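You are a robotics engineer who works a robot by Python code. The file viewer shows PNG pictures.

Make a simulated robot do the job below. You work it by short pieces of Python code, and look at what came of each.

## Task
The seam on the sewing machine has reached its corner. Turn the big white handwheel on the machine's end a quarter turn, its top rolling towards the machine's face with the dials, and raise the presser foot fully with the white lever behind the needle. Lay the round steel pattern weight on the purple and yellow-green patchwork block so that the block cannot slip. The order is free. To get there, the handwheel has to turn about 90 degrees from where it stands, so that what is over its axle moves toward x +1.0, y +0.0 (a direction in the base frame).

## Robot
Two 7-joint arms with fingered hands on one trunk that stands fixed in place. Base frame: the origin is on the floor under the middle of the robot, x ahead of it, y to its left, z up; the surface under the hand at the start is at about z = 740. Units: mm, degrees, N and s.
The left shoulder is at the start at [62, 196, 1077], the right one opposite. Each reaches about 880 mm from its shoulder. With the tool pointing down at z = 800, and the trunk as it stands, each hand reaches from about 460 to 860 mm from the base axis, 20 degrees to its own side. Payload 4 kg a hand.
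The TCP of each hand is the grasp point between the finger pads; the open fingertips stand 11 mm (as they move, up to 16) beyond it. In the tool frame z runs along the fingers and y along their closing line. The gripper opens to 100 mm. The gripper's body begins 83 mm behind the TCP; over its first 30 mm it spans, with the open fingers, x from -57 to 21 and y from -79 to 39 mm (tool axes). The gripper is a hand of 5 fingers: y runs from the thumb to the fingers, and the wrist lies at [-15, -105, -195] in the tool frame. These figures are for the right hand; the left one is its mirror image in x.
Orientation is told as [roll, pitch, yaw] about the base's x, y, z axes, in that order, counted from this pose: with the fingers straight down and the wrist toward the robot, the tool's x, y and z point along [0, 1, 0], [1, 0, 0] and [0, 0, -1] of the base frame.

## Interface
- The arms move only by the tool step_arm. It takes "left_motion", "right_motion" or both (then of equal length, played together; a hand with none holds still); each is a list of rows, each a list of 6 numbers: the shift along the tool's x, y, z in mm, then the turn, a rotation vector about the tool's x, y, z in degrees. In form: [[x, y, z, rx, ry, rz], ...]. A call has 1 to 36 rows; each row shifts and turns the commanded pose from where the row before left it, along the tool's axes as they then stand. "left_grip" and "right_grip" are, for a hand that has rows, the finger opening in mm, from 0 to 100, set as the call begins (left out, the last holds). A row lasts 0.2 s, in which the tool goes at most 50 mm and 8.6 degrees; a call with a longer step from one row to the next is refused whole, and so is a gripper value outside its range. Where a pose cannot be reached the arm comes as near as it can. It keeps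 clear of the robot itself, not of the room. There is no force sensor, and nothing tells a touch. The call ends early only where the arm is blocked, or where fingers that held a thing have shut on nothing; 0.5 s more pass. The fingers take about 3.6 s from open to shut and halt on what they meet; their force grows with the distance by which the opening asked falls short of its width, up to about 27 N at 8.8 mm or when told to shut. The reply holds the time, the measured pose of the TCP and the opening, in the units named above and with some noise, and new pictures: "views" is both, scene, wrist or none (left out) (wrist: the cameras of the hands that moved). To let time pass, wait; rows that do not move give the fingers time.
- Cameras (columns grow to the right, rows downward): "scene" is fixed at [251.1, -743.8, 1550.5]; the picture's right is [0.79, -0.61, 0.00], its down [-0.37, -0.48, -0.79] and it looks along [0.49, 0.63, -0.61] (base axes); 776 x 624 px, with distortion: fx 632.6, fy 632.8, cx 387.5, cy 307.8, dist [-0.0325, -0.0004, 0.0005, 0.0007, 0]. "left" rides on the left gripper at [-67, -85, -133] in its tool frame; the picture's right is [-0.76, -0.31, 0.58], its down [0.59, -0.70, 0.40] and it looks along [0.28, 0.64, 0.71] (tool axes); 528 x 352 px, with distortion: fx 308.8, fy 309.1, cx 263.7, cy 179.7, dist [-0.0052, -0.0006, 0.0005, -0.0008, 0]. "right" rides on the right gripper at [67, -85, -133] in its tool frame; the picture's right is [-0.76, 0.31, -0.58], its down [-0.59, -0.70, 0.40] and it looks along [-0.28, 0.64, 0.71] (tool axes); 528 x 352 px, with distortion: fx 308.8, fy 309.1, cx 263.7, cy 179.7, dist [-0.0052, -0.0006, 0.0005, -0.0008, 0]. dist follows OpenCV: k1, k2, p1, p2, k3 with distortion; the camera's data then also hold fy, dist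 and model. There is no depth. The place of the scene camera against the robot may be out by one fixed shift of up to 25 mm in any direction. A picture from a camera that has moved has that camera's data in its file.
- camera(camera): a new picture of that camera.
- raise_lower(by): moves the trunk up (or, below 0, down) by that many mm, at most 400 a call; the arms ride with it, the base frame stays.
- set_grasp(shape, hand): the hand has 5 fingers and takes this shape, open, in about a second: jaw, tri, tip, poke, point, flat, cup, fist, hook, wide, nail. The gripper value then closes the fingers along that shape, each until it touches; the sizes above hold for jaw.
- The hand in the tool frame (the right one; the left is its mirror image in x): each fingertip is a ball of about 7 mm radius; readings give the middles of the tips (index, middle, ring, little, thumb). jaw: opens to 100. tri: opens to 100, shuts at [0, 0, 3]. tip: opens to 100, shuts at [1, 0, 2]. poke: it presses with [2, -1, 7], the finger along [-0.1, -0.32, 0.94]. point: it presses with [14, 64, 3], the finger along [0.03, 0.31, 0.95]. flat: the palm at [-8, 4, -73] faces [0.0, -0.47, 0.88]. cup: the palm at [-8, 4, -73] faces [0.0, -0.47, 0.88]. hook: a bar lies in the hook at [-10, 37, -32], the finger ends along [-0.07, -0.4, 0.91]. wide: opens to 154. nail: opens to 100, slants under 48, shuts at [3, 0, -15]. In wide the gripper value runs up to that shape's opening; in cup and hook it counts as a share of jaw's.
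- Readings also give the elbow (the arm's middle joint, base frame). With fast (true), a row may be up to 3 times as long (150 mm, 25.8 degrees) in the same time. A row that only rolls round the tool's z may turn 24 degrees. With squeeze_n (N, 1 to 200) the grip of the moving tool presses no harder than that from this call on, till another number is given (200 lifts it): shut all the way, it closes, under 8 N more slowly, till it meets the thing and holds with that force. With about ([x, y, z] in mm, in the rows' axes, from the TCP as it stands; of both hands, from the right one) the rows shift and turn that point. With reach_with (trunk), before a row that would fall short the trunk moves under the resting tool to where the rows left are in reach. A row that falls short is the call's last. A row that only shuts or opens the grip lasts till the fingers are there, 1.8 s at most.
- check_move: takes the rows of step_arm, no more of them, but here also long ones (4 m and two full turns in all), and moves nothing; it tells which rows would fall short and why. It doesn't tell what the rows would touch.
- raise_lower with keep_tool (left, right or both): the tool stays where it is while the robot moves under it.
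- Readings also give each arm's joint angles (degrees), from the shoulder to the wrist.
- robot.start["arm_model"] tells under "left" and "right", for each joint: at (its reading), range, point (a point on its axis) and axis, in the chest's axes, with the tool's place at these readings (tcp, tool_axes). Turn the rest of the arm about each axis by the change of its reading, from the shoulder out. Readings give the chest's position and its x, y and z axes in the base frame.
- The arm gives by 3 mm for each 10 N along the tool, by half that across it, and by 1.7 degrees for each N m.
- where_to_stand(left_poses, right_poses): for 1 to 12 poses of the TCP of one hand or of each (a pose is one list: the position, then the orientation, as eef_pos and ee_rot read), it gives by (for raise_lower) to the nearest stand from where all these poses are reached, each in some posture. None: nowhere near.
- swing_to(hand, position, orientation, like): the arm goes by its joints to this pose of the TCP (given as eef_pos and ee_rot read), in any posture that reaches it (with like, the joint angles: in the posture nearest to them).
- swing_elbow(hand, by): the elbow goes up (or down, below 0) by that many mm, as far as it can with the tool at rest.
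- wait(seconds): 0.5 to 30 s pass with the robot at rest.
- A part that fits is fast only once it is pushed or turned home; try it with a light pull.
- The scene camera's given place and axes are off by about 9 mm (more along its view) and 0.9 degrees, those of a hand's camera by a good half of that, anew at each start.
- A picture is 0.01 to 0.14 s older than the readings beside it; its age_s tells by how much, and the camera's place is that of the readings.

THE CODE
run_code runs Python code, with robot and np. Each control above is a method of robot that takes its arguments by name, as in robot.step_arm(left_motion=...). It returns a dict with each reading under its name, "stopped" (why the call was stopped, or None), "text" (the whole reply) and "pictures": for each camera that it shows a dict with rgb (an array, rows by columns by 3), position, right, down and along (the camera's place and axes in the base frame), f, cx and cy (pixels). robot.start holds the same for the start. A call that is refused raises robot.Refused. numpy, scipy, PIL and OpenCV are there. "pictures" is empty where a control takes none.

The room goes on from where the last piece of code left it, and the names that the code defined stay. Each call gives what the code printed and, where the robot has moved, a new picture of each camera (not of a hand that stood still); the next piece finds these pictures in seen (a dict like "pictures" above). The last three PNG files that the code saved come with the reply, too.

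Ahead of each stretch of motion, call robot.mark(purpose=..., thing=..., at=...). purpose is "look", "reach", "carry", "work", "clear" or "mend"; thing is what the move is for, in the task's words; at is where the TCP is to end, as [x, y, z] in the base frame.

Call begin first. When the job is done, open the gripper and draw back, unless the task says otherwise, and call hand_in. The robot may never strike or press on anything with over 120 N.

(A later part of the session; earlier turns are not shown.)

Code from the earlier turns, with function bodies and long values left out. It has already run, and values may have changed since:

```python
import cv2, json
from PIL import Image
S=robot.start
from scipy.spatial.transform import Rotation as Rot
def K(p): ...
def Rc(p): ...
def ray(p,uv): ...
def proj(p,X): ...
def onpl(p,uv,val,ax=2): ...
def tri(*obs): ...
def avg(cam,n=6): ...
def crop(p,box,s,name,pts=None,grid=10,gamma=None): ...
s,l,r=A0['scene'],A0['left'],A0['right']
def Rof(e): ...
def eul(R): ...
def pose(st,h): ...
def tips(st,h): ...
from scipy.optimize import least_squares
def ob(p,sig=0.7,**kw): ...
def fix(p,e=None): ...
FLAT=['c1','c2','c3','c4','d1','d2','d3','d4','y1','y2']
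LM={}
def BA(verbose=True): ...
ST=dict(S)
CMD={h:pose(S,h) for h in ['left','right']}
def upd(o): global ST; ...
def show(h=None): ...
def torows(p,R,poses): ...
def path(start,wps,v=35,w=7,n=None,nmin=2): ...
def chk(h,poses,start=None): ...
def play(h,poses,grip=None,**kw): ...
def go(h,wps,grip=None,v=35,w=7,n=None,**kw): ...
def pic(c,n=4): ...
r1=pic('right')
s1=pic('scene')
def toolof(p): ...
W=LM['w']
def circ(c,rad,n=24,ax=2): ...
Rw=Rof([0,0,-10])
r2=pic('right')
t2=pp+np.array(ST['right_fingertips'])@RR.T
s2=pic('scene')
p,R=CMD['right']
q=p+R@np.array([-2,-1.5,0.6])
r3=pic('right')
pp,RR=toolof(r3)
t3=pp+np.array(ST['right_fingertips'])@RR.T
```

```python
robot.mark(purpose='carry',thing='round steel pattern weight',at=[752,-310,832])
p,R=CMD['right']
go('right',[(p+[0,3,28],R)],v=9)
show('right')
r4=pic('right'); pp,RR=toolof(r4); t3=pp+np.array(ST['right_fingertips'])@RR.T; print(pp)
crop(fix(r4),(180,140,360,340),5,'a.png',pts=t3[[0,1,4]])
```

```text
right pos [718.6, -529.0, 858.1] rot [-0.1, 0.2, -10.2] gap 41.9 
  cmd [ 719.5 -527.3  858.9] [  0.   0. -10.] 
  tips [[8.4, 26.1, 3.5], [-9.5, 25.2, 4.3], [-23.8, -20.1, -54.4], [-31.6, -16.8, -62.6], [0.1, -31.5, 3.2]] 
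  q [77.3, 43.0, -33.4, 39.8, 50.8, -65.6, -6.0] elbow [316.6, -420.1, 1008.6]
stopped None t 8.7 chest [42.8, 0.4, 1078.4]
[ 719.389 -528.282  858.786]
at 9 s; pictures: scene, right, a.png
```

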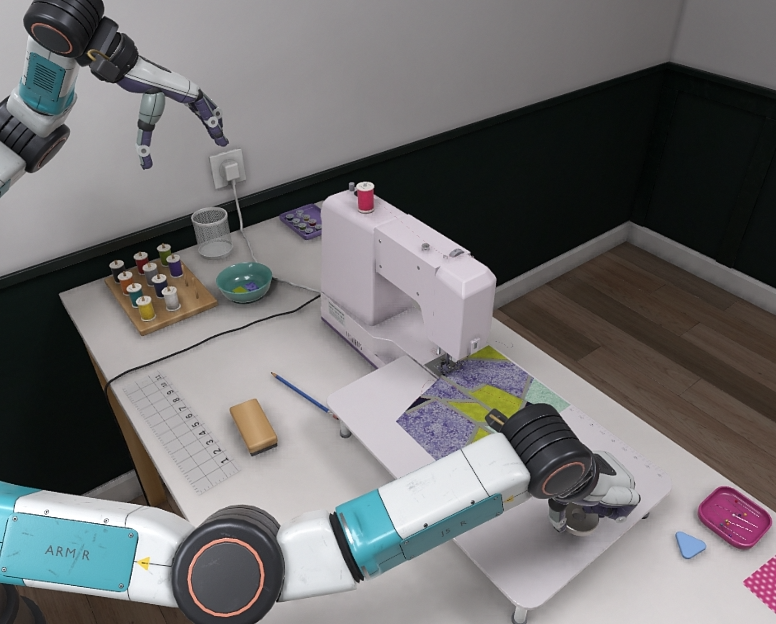

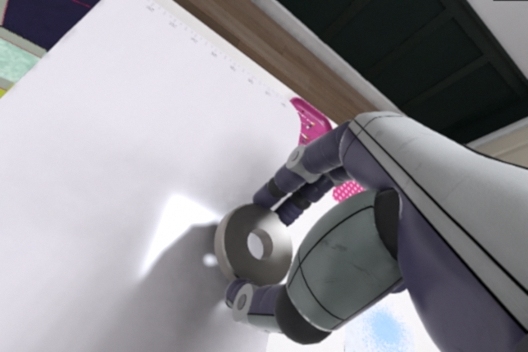

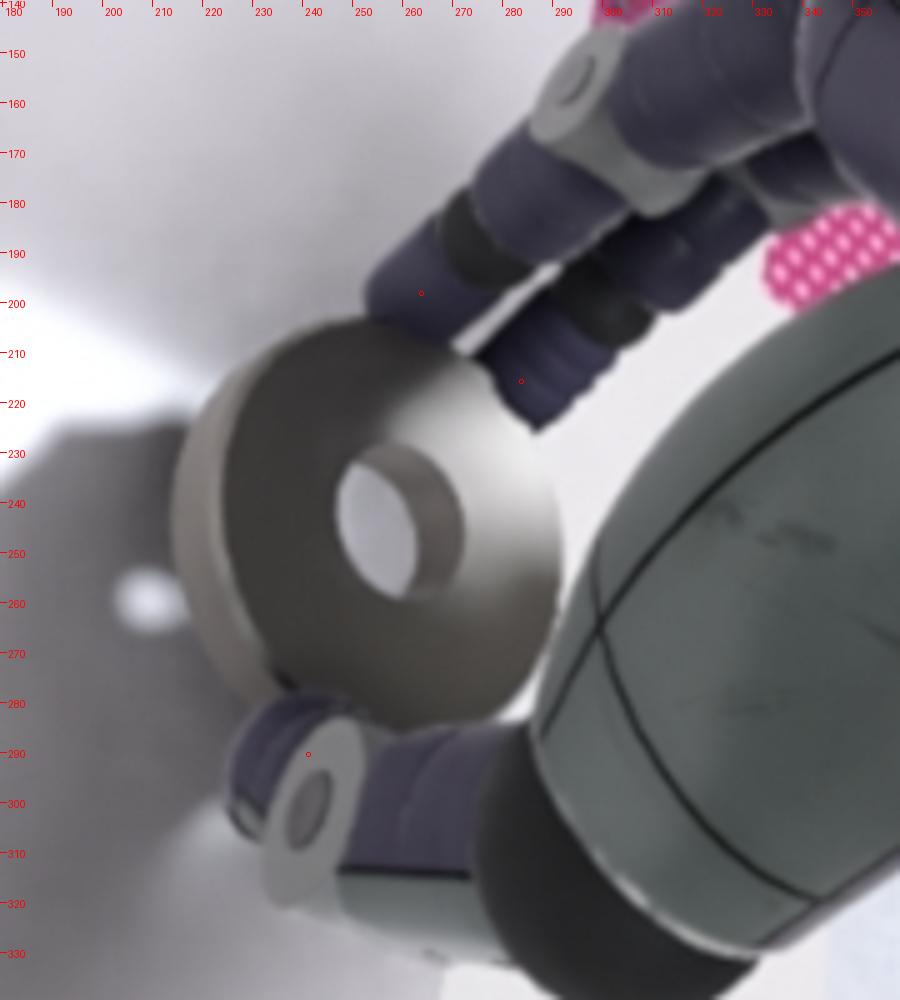

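```python
Rp=Rof([0,0,10])
ps=path(CMD['right'],[((735,-420,875),Rof([0,0,0])),((750,-314,853),Rp)],v=32)
ps+=[(np.array([750.5,-311,z]),Rp) for z in (845,839,835,833.3)]
print(chk('right',ps))
play('right',ps)
show('right')
r5=pic('right'); print(toolof(r5)[0])
crop(fix(r5),(180,140,360,340),5,'a.png')
```

```text
every row is in reach
right fingertips at the last pose, as now bent (base frame): [[774.0, -298.0, 830.0], [776.0, -316.0, 830.0], [734.0, -338.0, 888.0], [739.0, -346.0, 897.0], [719.0, -317.0, 831.0]]
right pos [750.2, -311.9, 831.7] rot [0.2, 0.0, 9.9] gap 41.4 
  cmd [ 750.5 -311.   833.3] [ 0.  0. 10.] 
  tips [[8.4, 26.1, 3.5], [-9.5, 25.2, 4.3], [-23.4, -19.8, -55.0], [-31.6, -16.8, -62.6], [0.1, -31.5, 3.2]] 
  q [71.1, 33.1, -37.5, 57.7, 51.3, -68.5, -1.6] elbow [339.8, -370.6, 963.2]
stopped None t 11.5 chest [42.8, 0.5, 1078.4]
[ 749.621 -311.669  832.751]
at 12 s; pictures: scene, right, a.png
```

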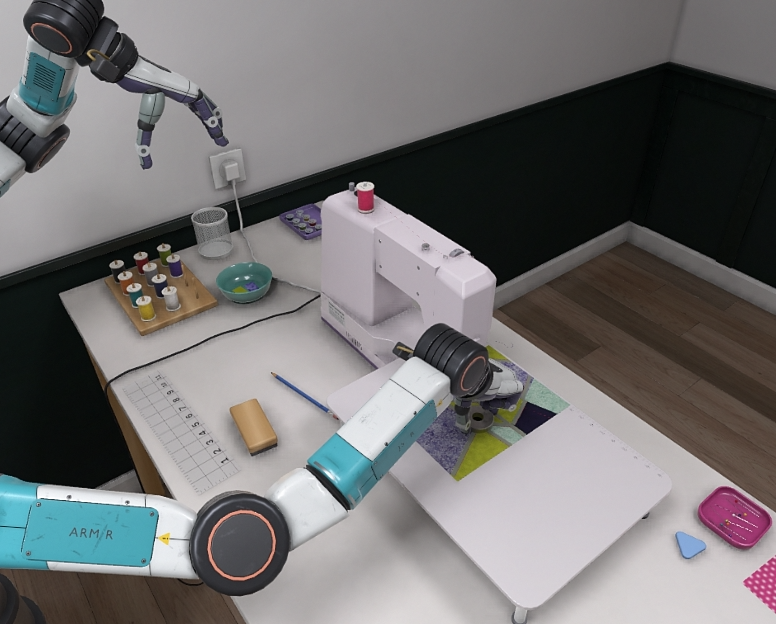

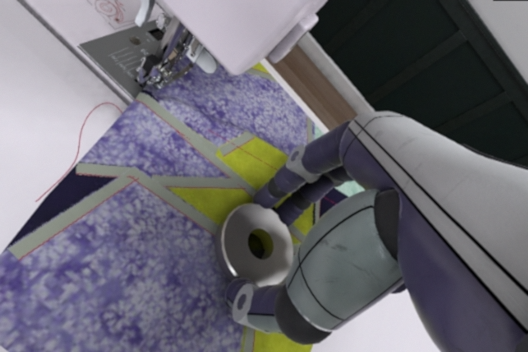

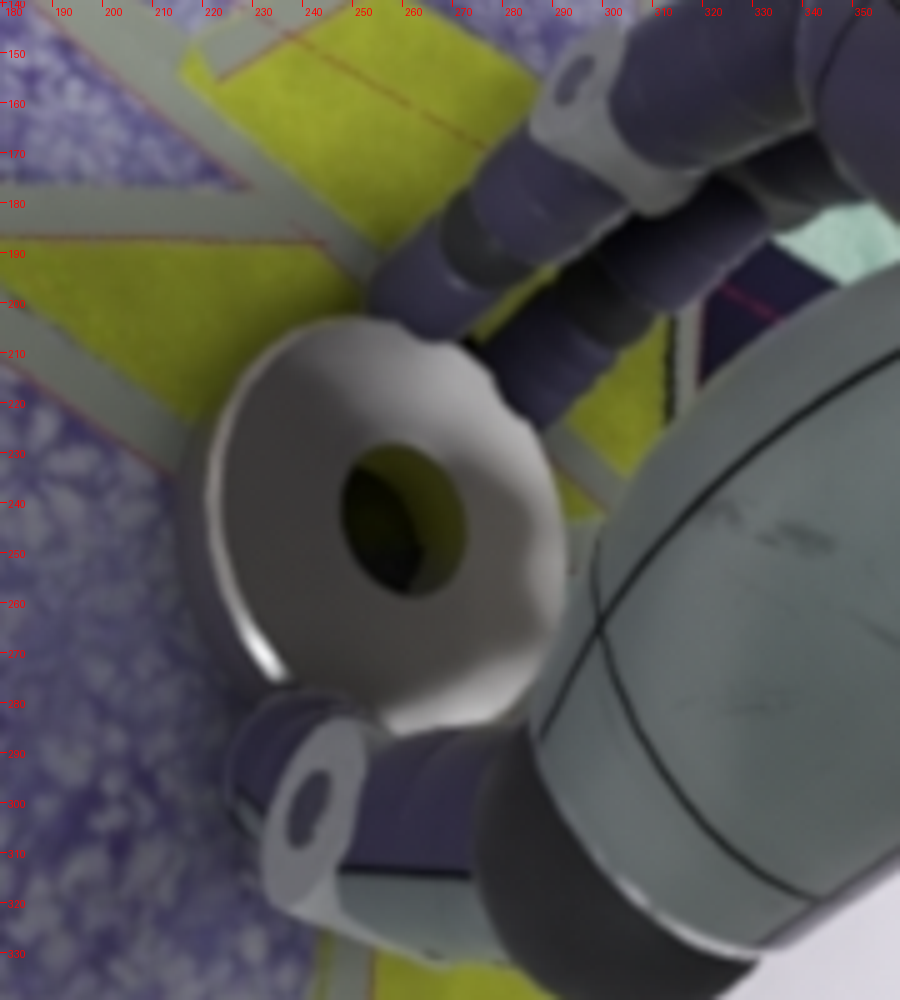

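```python
r5=pic('right',10)
crop(fix(r5),(70,0,240,120),7,'a.png',pts=[LM['lever'],LM['plate'],LM['hc']])
crop(fix(r5),(110,0,190,60),14,'b.png')
```

```text
at 12 s; pictures: a.png, b.png
```

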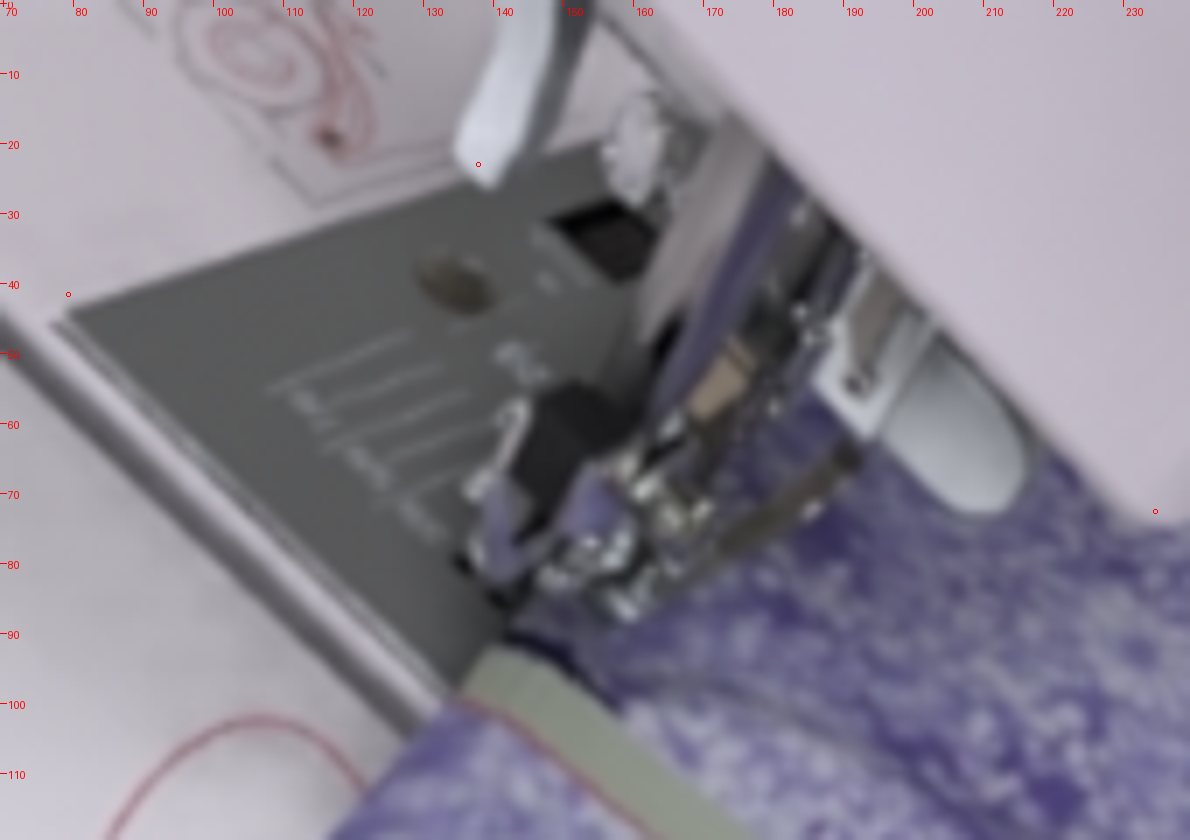

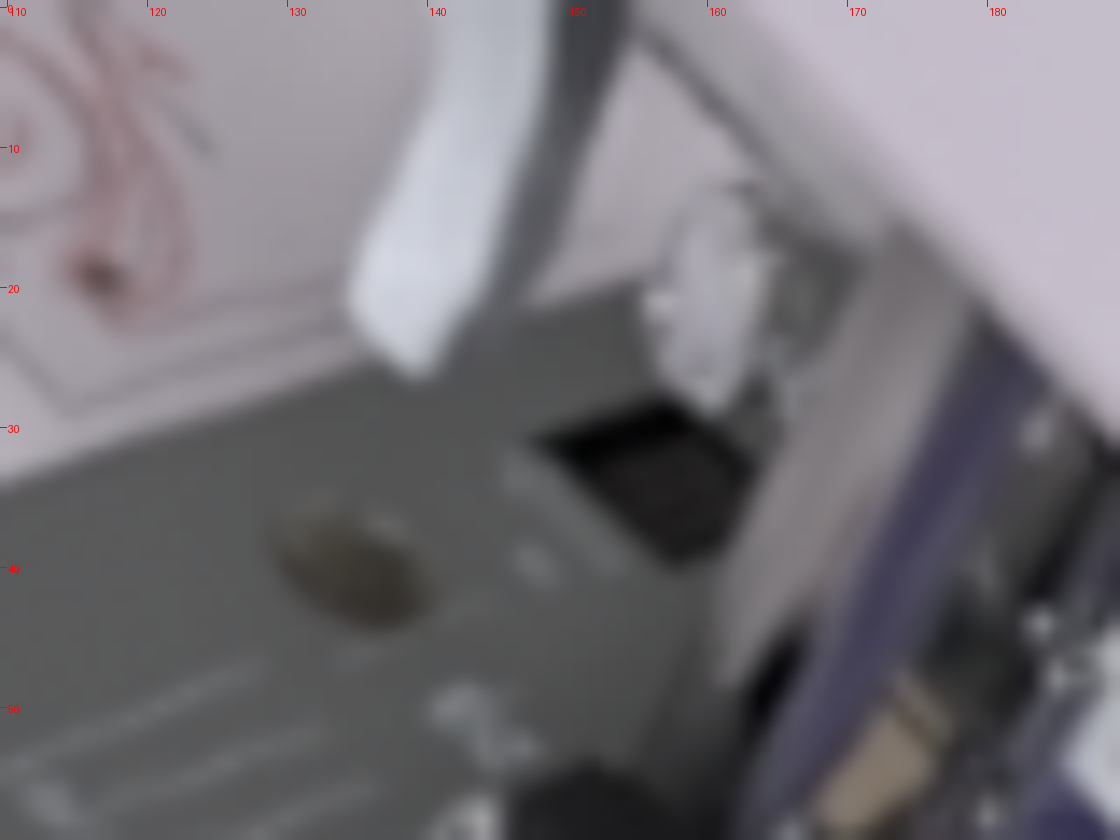

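```python
robot.mark(purpose='clear',thing='round steel pattern weight',at=[715,-325,890])
p,R=CMD['right']
ps=[(p+[0,0,.5],R),(p+[0,0,1],R),(p+[0,0,1.5],R),(p+[0,0,2],R)]
ps+=path(ps[-1],[(p+[-1,0,28],R),((715,-325,890),Rof([0,-45,32]))],v=16,w=7.5)
print(len(ps),chk('right',ps))
play('right',ps,grip=62)
show('right')
r6=pic('right',10); s6=pic('scene')
crop(fix(r6),(90,70,230,190),8,'a.png',pts=[LM['lever'],LM['plate'],LM['hc']])
```

```text
15 every row is in reach
right fingertips at the last pose, as now bent (base frame): [[728.0, -307.0, 906.0], [737.0, -322.0, 906.0], [682.0, -373.0, 915.0], [683.0, -383.0, 923.0], [697.0, -336.0, 866.0]]
right pos [716.3, -325.5, 890.5] rot [-0.2, -44.9, 32.1] gap 63.5 
  cmd [ 715. -325.  890.] [ -0. -45.  32.] 
  tips [[9.0, 39.3, 3.6], [-9.1, 38.3, 3.6], [-24.1, -15.6, -41.2], [-33.3, -15.1, -48.9], [-0.1, -39.5, 2.3]] 
  q [42.6, 40.8, -8.9, 76.5, 95.7, -43.0, -51.7] elbow [235.5, -414.9, 875.5]
stopped None t 16.7 chest [42.7, 0.5, 1078.4]
at 17 s; pictures: scene, right, a.png
```

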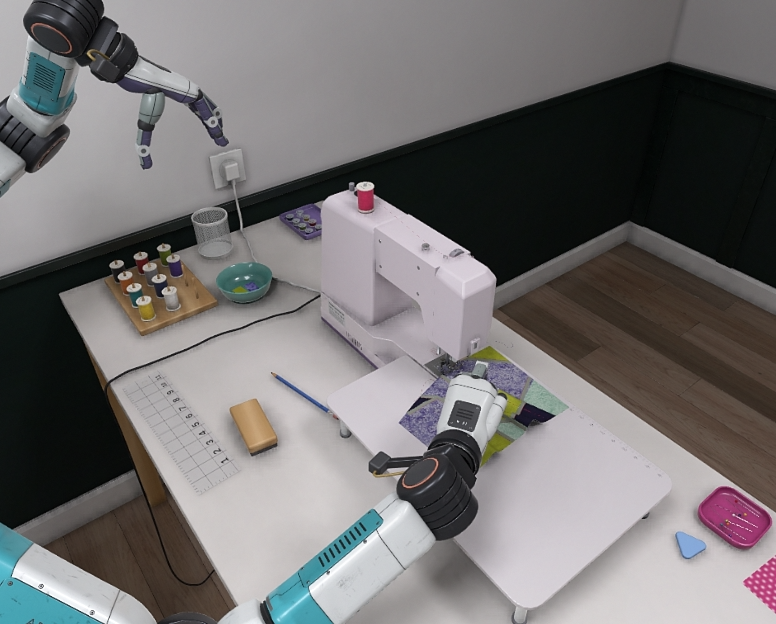

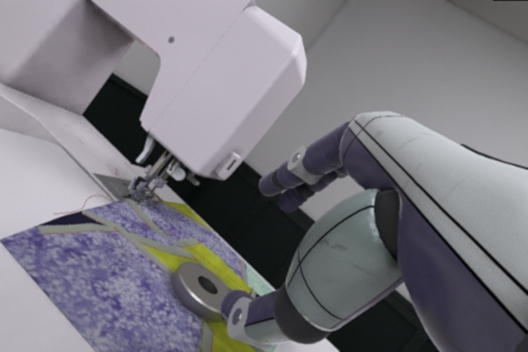

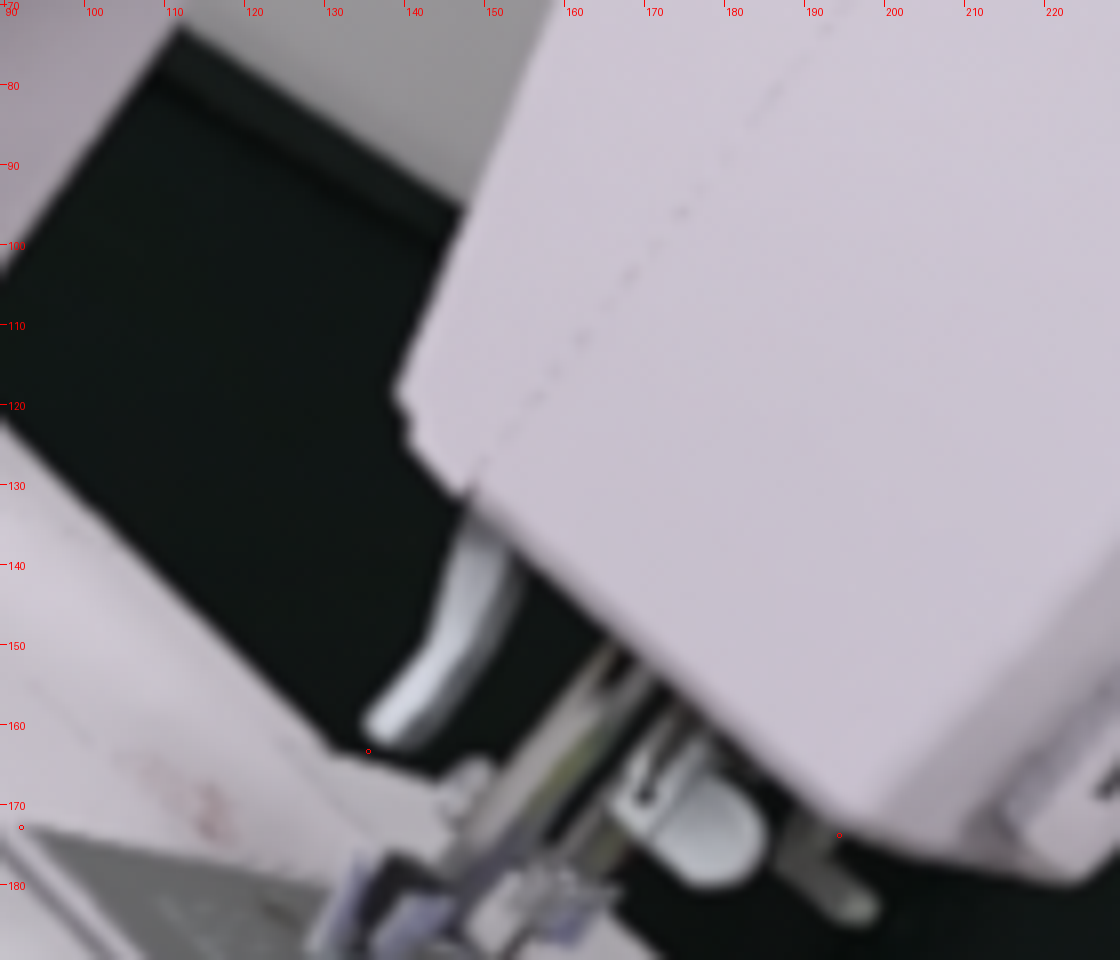

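```python
def upright(p,target,half,N=1000):
    q=fix(p); a=np.array(target,float)-q['position']; D=np.linalg.norm(a); a/=D
    rt=np.cross(a,[0,0,1.]); rt/=np.linalg.norm(rt); dn=np.cross(a,rt); f=N/2/(half/D)
    v=dict(position=q['position'],right=rt,down=dn,along=a,f=f,fy=f,cx=N/2,cy=N/2,dist=np.zeros(5))
    u,w=np.meshgrid(np.arange(N),np.arange(N)); d=((u-N/2)/f)[...,None]*rt+((w-N/2)/f)[...,None]*dn+a
    Y=d@Rc(q).T; x=Y[...,0]/Y[...,2]; y=Y[...,1]/Y[...,2]; k1,k2,p1,p2,k3=q['dist']; r2=x*x+y*y; g=1+k1*r2+k2*r2*r2
    mx=(x*g+2*p1*x*y+p2*(r2+2*x*x))*q['f']+q['cx']; my=(y*g+p1*(r2+2*y*y)+2*p2*x*y)*q['fy']+q['cy']
    v['rgb']=cv2.remap(p['rgb'],mx.astype('f4'),my.astype('f4'),cv2.INTER_CUBIC); return v
def sv(v,name,pts=None,**k): crop(v,(0,0,v['rgb'].shape[1],v['rgb'].shape[0]),1,name,pts=pts,grid=50,**k)
u6=upright(r6,(785,-190,858),55); u5=upright(r5,(785,-190,858),55)
sv(u6,'a.png'); sv(u5,'b.png')
crop(fix(s6),(385,335,585,490),6,'c.png',pts=[LM[k] for k in FLAT])
```

```text
at 17 s; pictures: a.png, b.png, c.png
```

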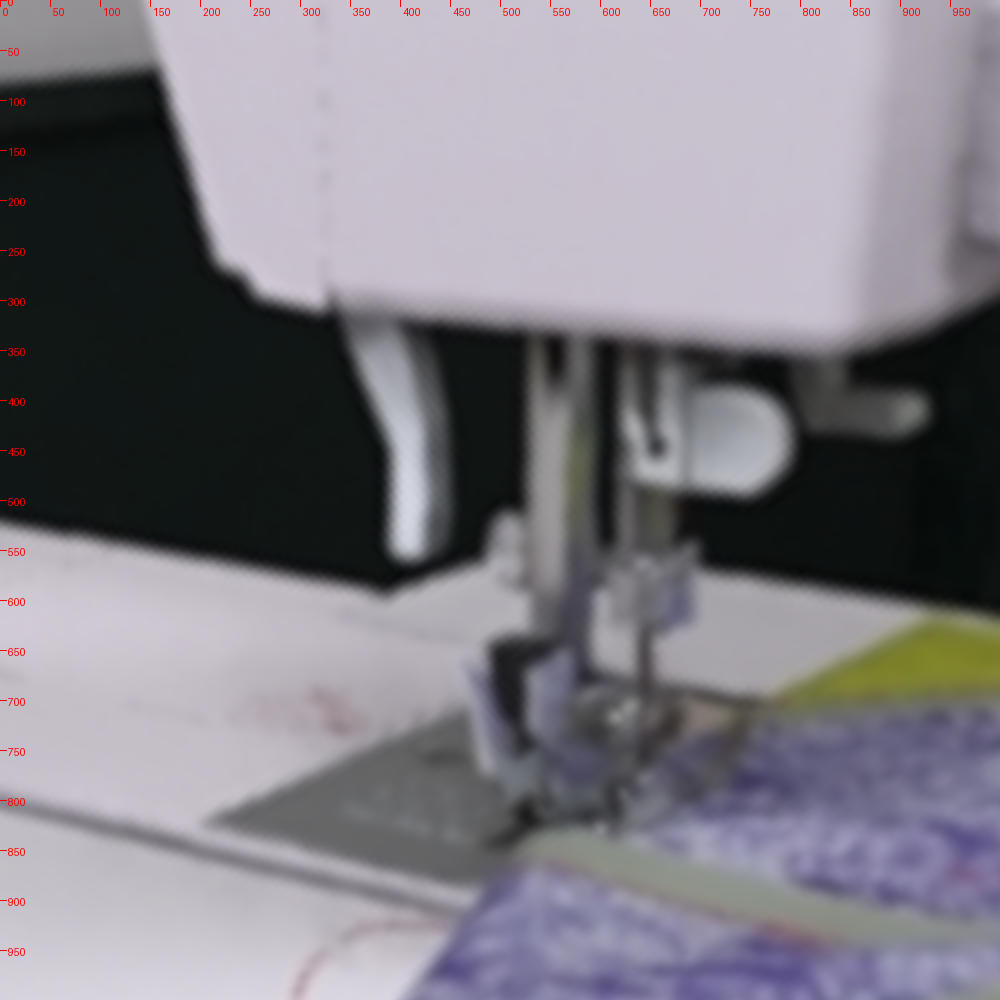

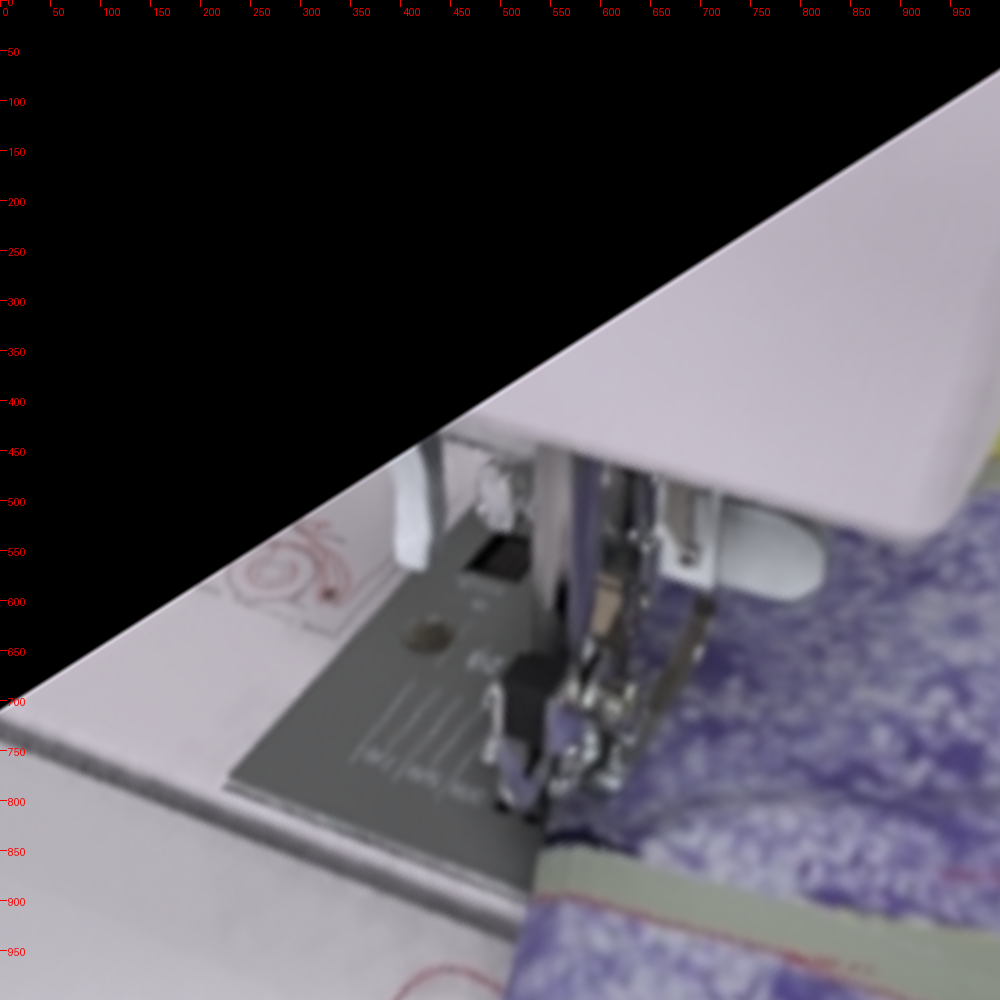

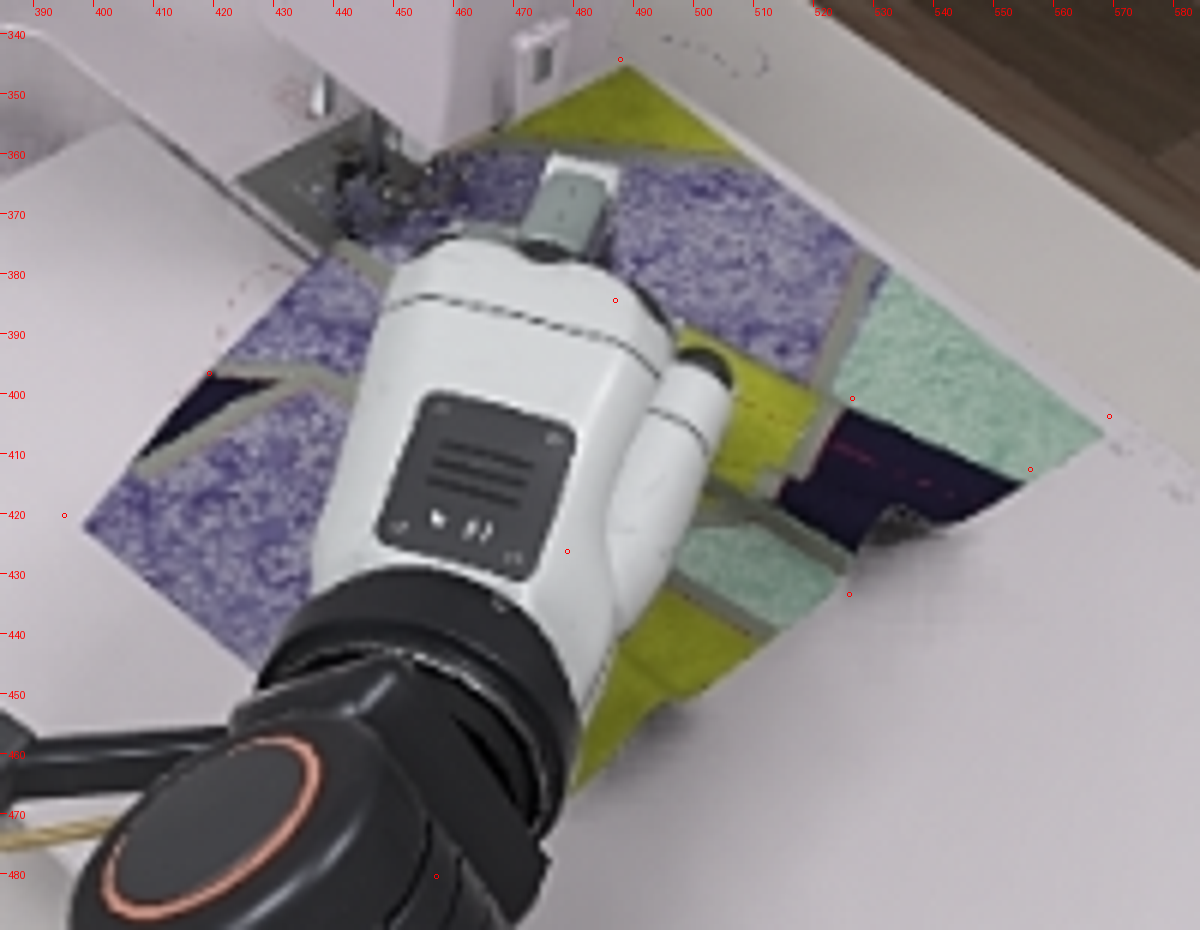

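```python
uw=upright(r6,(750,-310,826),70); sv(uw,'a.png',pts=np.r_[circ((748,-312,831),24.5),circ((748,-312,822),24.5)])
uw2=upright(r6,(750,-280,826),150); sv(uw2,'b.png',pts=[LM[k] for k in FLAT])
```

```text
at 17 s; pictures: a.png, b.png
```

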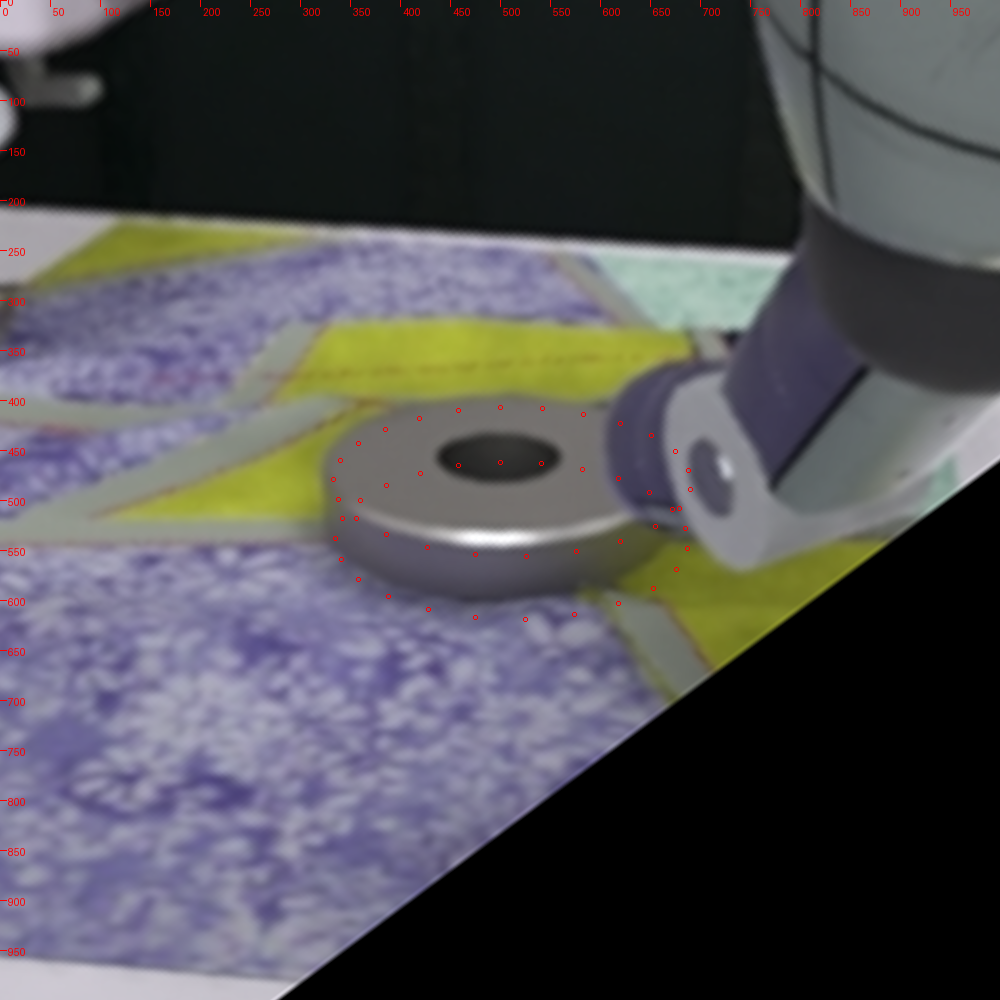

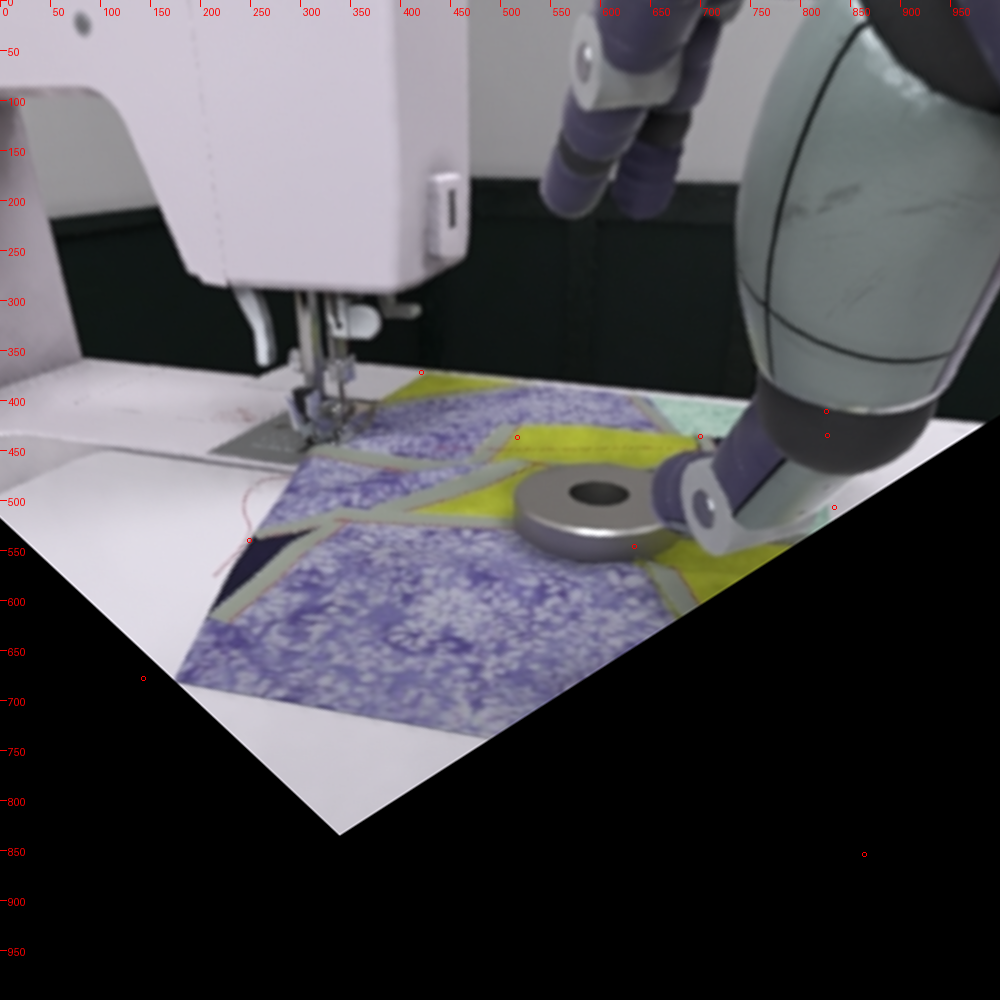

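```python
ob(r5,plate=(78.8,44.3),lever=(137.5,24.8),sig=1.5)
ob(r6,plate=(92.3,172.7),lever=(136,162),seam=(148.3,130.6),sc3=(171.7,39.6),sig=1.2)
BA()
ul=upright(l,(805,120,975),90); sv(ul,'a.png')
ims=[upright(p,(785,-190,858),55,500)['rgb'] for p in (l,r,s,r6)]
Image.fromarray(np.vstack([np.hstack(ims[:2]),np.hstack(ims[2:])])).save('b.png')
```

```text
{'scene': array([  5.611,  11.926, -16.488,   0.07 ,  -0.878,   0.141]), 'left': array([ 3.829,  4.322,  1.975, -0.38 , -0.028, -0.008]), 'right': array([-1.061, -3.323, -9.036, -0.3  , -0.086, -0.406])} zflat 822.4203287183511 1.28357591822532 rms 0.5033005457044668
bob [ 838.9 -124.1  823.7] [2.7 1.6 3. ]
c1 [ 648.5 -234.8  822.4] [1.2 1.2 1.3]
c2 [ 648.2 -376.7  822.4] [1.2 1.1 1.3]
c3 [ 886.8 -376.1  822.4] [1.7 1.2 1.3]
c4 [ 886.5 -194.   822.4] [2.3 2.1 1.3]
d1 [ 855.8 -376.   822.4] [1.5 1.1 1.3]
d2 [ 787.9 -376.3  822.4] [1.2 1.  1.3]
d3 [ 838.3 -330.4  822.5] [1.5 1.3 1.3]
d4 [ 710.  -218.7  822.5] [1.2 1.3 1.3]
hc [ 770.3 -238.7  881.6] [1.5 1.3 1.8]
lever [ 779.1 -181.9  850.4] [1.2 1.2 1.1]
plate [ 765.6 -162.8  820.8] [1.1 1.3 1.2]
sc1 [ 768.3  -39.4 1005.7] [1.6 1.2 1.6]
sc2 [ 767.6 -139.4 1005.9] [1.4 1.2 1.4]
sc3 [ 768.1 -139.7  955.9] [1.  1.2 1. ]
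sc4 [768.2 -39.4 955.9] [1.7 1.3 1.8]
seam [ 768.3 -178.9  881.8] [1.2 1.3 1.1]
spool [ 791.6   32.  1069.8] [2.  1.3 1.6]
stop [ 812.7  105.9 1039.6] [2.6 1.9 2.2]
t1 [ 838.6  -25.4 1026.3] [1.9 1.4 1.7]
t2 [ 769.1  -25.5 1024.6] [1.8 1.3 1.8]
w [ 720.8 -528.7  827.6] [1.1 1.  2. ]
y1 [ 814.7 -265.2  822.5] [1.9 1.7 1.3]
y2 [ 741.7 -322.7  822.4] [1.4 1.3 1.3]
big right y1 [-1.43  -0.305]
at 17 s; pictures: a.png, b.png
```

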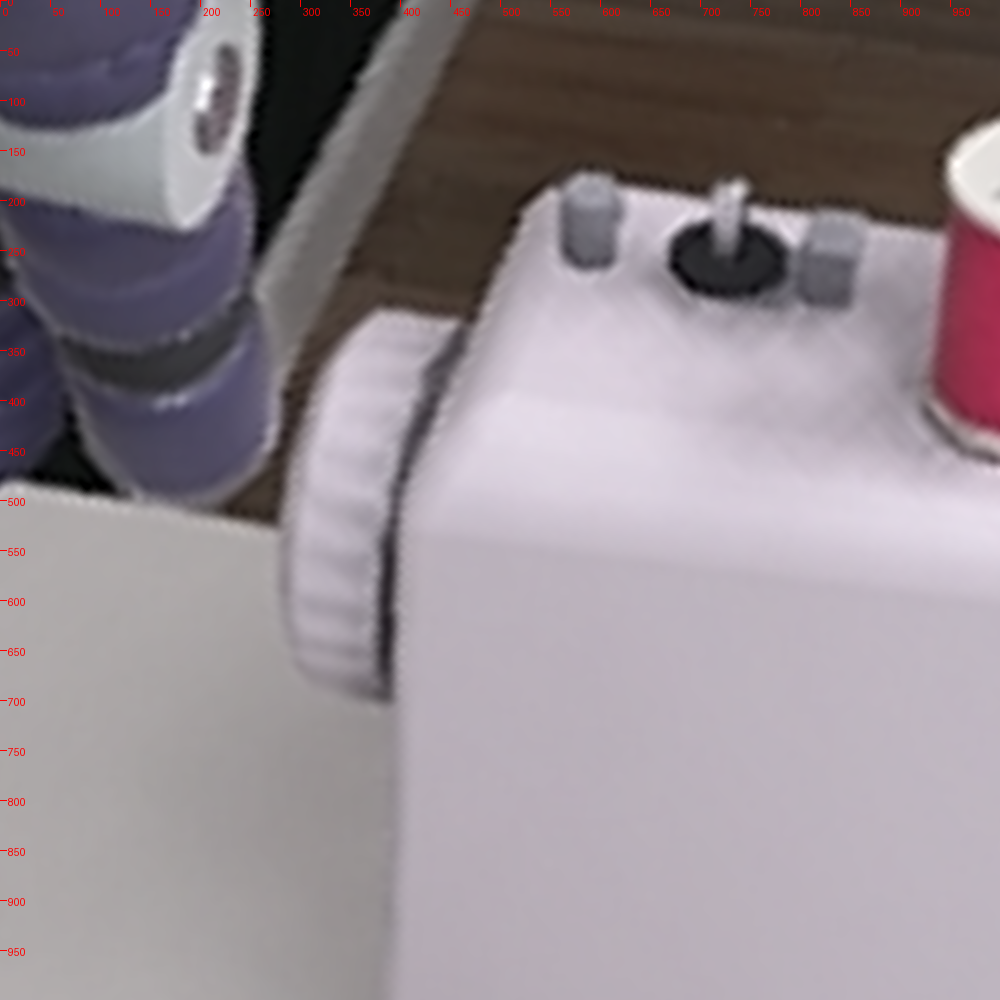

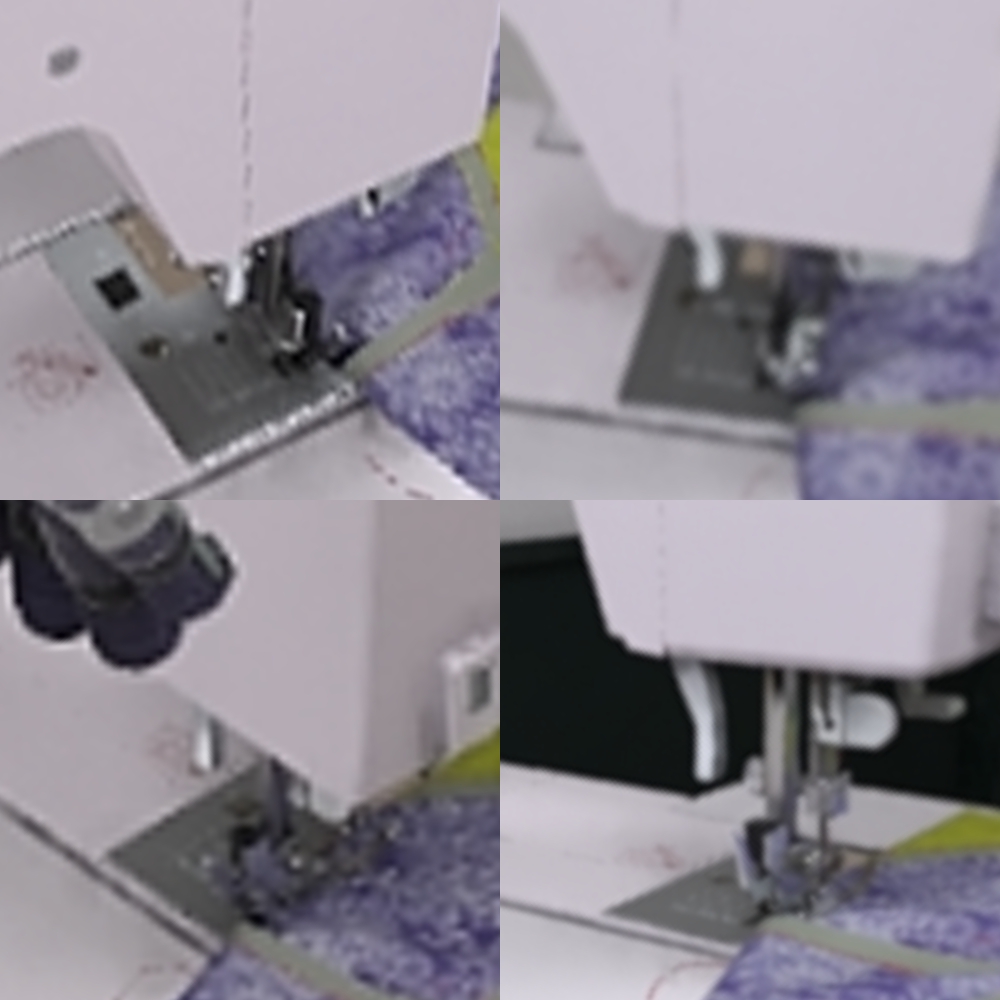

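```python
print('end edge',onpl(ul,(397,700),769,0),onpl(ul,(388,990),769,0),onpl(fix(s1),(320.6,230),769,0),onpl(fix(s1),(320.6,290),769,0))
for x in (797,803,809): print(x,onpl(ul,(432,510),x,0),onpl(ul,(345,497),x,0))
D=np.linalg.norm(np.array([803,125,975])-ul['position']); print('dia',np.hypot(470-385,320-700)/ul['f']*D)
AM=S['arm_model']
def FK(h,q,st=None):
    st=st or ST; m=AM[h]; T=np.eye(4); pts=[]
    for i in range(7):
        a=np.array(m['axis'][i]);c=np.array(m['point'][i]); pts.append(T[:3,:3]@c+T[:3,3])
        M=np.eye(4); M[:3,:3]=Rot.from_rotvec(a/np.linalg.norm(a)*np.radians(q[i]-m['at'][i])).as_matrix(); M[:3,3]=c-M[:3,:3]@c; T=T@M
    C=np.array(st['chest axes']).T; c0=np.array(st['chest position'])
    return c0+C@(T[:3,:3]@m['tcp']+T[:3,3]), C@T[:3,:3]@np.array(m['tool_axes']).T, c0+np.array(pts)@C.T
def IK(h,p,R,q0,st=None):
    rg=np.array(AM[h]['range']); q0=np.clip(q0,rg[:,0]+.1,rg[:,1]-.1)
    def f(q):
        a,B,_=FK(h,q,st); return np.r_[a-p,Rot.from_matrix(B.T@R).as_rotvec(degrees=True)*4,(q-q0)*0.02]
    o=least_squares(f,q0,bounds=(rg[:,0],rg[:,1])); return o.x,np.linalg.norm(o.fun[:6])
print(FK('right',ST['right_joint angles'])[0],ST['right_eef_pos'])
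print(FK('left',ST['left_joint angles'])[2])
WC=np.array([803,140,972.])
for al in (-20,-35,-45,-60):
    q=np.array(ST['left_joint angles'])
    for ph in (20,0,-22,-45,-67,-90,-110):
        q,e=IK('left',WC,Rof([al,ph,0]),q); print(al,ph,q.round(0),round(e,1),FK('left',q)[2][3].round(0))
```

```text
end edge [769.    129.343 956.852] [769.    133.199 875.267] [769.    152.558 936.679] [769.    174.016 783.229]
797 [797.    130.438 977.161] [797.    146.643 976.644]
803 [803.    132.204 971.571] [803.    148.675 971.046]
809 [809.    133.969 965.982] [809.    150.708 965.448]
dia 70.02505616347241
[ 714.292 -323.755  890.864] [716.3, -325.5, 890.5]
[[  62.042  125.798 1075.836]
 [  62.049  196.798 1075.843]
 [ 148.393  246.845 1101.035]
 [ 356.83   341.689 1179.64 ]
 [ 393.522  273.546 1251.878]
 [ 415.72   104.432 1383.414]
 [ 448.747  104.466 1339.419]]
-20 20 [103.   6. -56.  11.  71. -76.  13.] 34.2 [ 403.  208. 1123.]
-20 0 [ 94.  18. -56.  40.  67. -66.  23.] 0.0 [ 396.  281. 1069.]
-20 -22 [ 81.  30. -53.  69.  51. -49.  36.] 0.0 [ 363.  347. 1001.]
-20 -45 [ 65.  30. -41.  80.  25. -31.  41.] 0.0 [330. 353. 926.]
-20 -67 [ 51.  20. -24.  78.   9.  -6.  31.] 0.0 [304. 305. 856.]
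-20 -90 [ 51.  13. -19.  60.   6.  30.  20.] 0.0 [310. 264. 847.]
-20 -110 [ 70.   4. -20.  11.   4.  77.  16.] 1.5 [377. 210. 938.]
-35 20 [101.   9. -50.  11.  78. -74.  16.] 27.5 [ 403.  229. 1111.]
-35 0 [ 90.  21. -48.  40.  76. -63.  21.] 0.0 [ 390.  297. 1047.]
-35 -22 [ 76.  30. -44.  65.  68. -43.  23.] 0.0 [356. 348. 980.]
-35 -45 [ 66.  32. -42.  73.  67. -19.  12.] 0.0 [328. 363. 934.]
-35 -67 [ 69.  36. -60.  68.  54.  17.  25.] 0.0 [325. 376. 944.]
-35 -90 [ 69.  27. -64.  47.  44.  49.  24.] 0.0 [347. 326. 931.]
-35 -110 [ 74.  10. -64.  11.  37.  80.  27.] 17.9 [381. 230. 949.]
-45 20 [ 99.  11. -45.  11.  82. -73.  18.] 22.2 [ 403.  242. 1101.]
-45 0 [ 86.  21. -42.  39.  82. -61.  18.] 0.0 [ 387.  302. 1031.]
-45 -22 [ 73.  28. -37.  60.  80. -43.  11.] 0.0 [355. 339. 965.]
-45 -45 [ 61.  24. -24.  65.  91. -30. -22.] 0.0 [333. 323. 905.]
-45 -67 [ 56.  10.  -0.  57. 109. -40. -72.] 0.0 [333. 255. 871.]
-45 -90 [  66.    5.   15.   28.  124.  -66. -115.] 0.0 [367. 233. 919.]
-45 -110 [  73.    6.   18.   11.  128.  -83. -138.] 32.6 [382. 241. 957.]
-60 20 [ 95.  13. -38.  11.  89. -71.  19.] 13.6 [ 401.  257. 1081.]
-60 0 [ 82.  21. -33.  36.  91. -60.  13.] 0.0 [ 383.  302. 1009.]
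-60 -22 [ 71.  22. -24.  49.  96. -48.  -6.] 0.0 [361. 313. 951.]
-60 -45 [ 64.  16.  -9.  47. 107. -48. -42.] 0.0 [355. 285. 917.]
-60 -67 [ 70.  10.   4.  28. 118. -62. -82.] 0.0 [373. 258. 941.]
-60 -90 [  76.    9.   10.   11.  124.  -78. -112.] 26.4 [386. 255. 973.]
-60 -110 [  75.    8.   13.   11.  125.  -87. -127.] 59.0 [385. 253. 968.]
at 17 s; pictures: none, as the robot has not moved
```

```python
f1=fix(s1)
crop(s1,(90,190,330,345),5,'a.png')
def vert(base,top,z0):
    b=onpl(f1,base,z0); o,d=ray(f1,top); t=np.linalg.norm((b-o)[:2])/np.linalg.norm(d[:2]); return b.round(0),(o+t*d).round(0)
print('purple',vert((177,276),(174,258),757)); print('green',vert((167,264),(164,247),757)); print('white',vert((173,308),(170,290),757)); print('black',vert((120,282),(116,265),757))
print('cup',vert((215,249),(209,215),741)); print('bowl',vert((246,292),(244.5,277),741))
for al,ph0 in ((-40,-85),(-45,-80),(-40,-80),(-50,-80)):
    Rg=Rof([al,ph0,0]); pre=WC-70*Rg[:,2]
    ps=path(CMD['left'],[(pre,Rg)],n=16)+[(WC,Rg)]+[(WC,Rof([al,ph0+a,0])) for a in np.linspace(8,96,12)]
    print(al,ph0,chk('left',ps))
```

```text
purple (array([562., 450., 757.]), array([566., 449., 804.]))
green (array([563., 511., 757.]), array([566., 511., 802.]))
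white (array([510., 343., 757.]), array([513., 342., 802.]))
black (array([452., 507., 757.]), array([455., 507., 801.]))
cup (array([687., 528., 741.]), array([689., 527., 834.]))
bowl (array([665., 321., 741.]), array([667., 320., 780.]))
-40 -85 left hand would fall short: row 28, 29 (row 28: joint 3, 7 at its end (1 is at the shoulder); short by 1.0 mm and 3.0 degrees; the last pose is in reach with the trunk moved by -50.0 mm; with reach_with the robot looks for a place from which the rows are in reach)
left fingertips at the last pose, as now bent (base frame): [[857.0, 133.0, 966.0], [857.0, 144.0, 952.0], [856.0, 159.0, 944.0], [853.0, 184.0, 951.0], [745.0, 136.0, 982.0]]
-45 -80 left hand would fall short: row 28, 29 (row 28: joint 3, 7 at its end (1 is at the shoulder); short by 1.0 mm and 6.0 degrees; no clear posture reaches the last pose from here; it does with the tool turned by [6.0, -21.0, 20.0] degrees about the base axes; with reach_with the robot looks for a place from which the rows are in reach)
left fingertips at the last pose, as now bent (base frame): [[857.0, 134.0, 962.0], [855.0, 143.0, 947.0], [853.0, 158.0, 938.0], [850.0, 184.0, 943.0], [747.0, 137.0, 987.0]]
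-40 -80 left hand would fall short: row 28, 29 (row 28: joint 3, 7 at its end (1 is at the shoulder); short by 1.0 mm and 8.0 degrees; no clear posture reaches the last pose from here; it does with the tool turned by [5.0, -23.0, 19.0] degrees about the base axes; with reach_with the robot looks for a place from which the rows are in reach)
left fingertips at the last pose, as now bent (base frame): [[857.0, 134.0, 962.0], [855.0, 144.0, 948.0], [854.0, 160.0, 940.0], [851.0, 185.0, 947.0], [746.0, 137.0, 987.0]]
-50 -80 left hand would fall short: row 28, 29 (row 28: joint 3, 7 at its end (1 is at the shoulder); short by 1.0 mm and 4.0 degrees; the last pose is in reach with the trunk moved by -100.0 mm; with reach_with the robot looks for a place from which the rows are in reach)
left fingertips at the last pose, as now bent (base frame): [[857.0, 134.0, 962.0], [854.0, 142.0, 946.0], [853.0, 156.0, 936.0], [848.0, 182.0, 939.0], [746.0, 136.0, 987.0]]
at 17 s; pictures: scene, a.png
```

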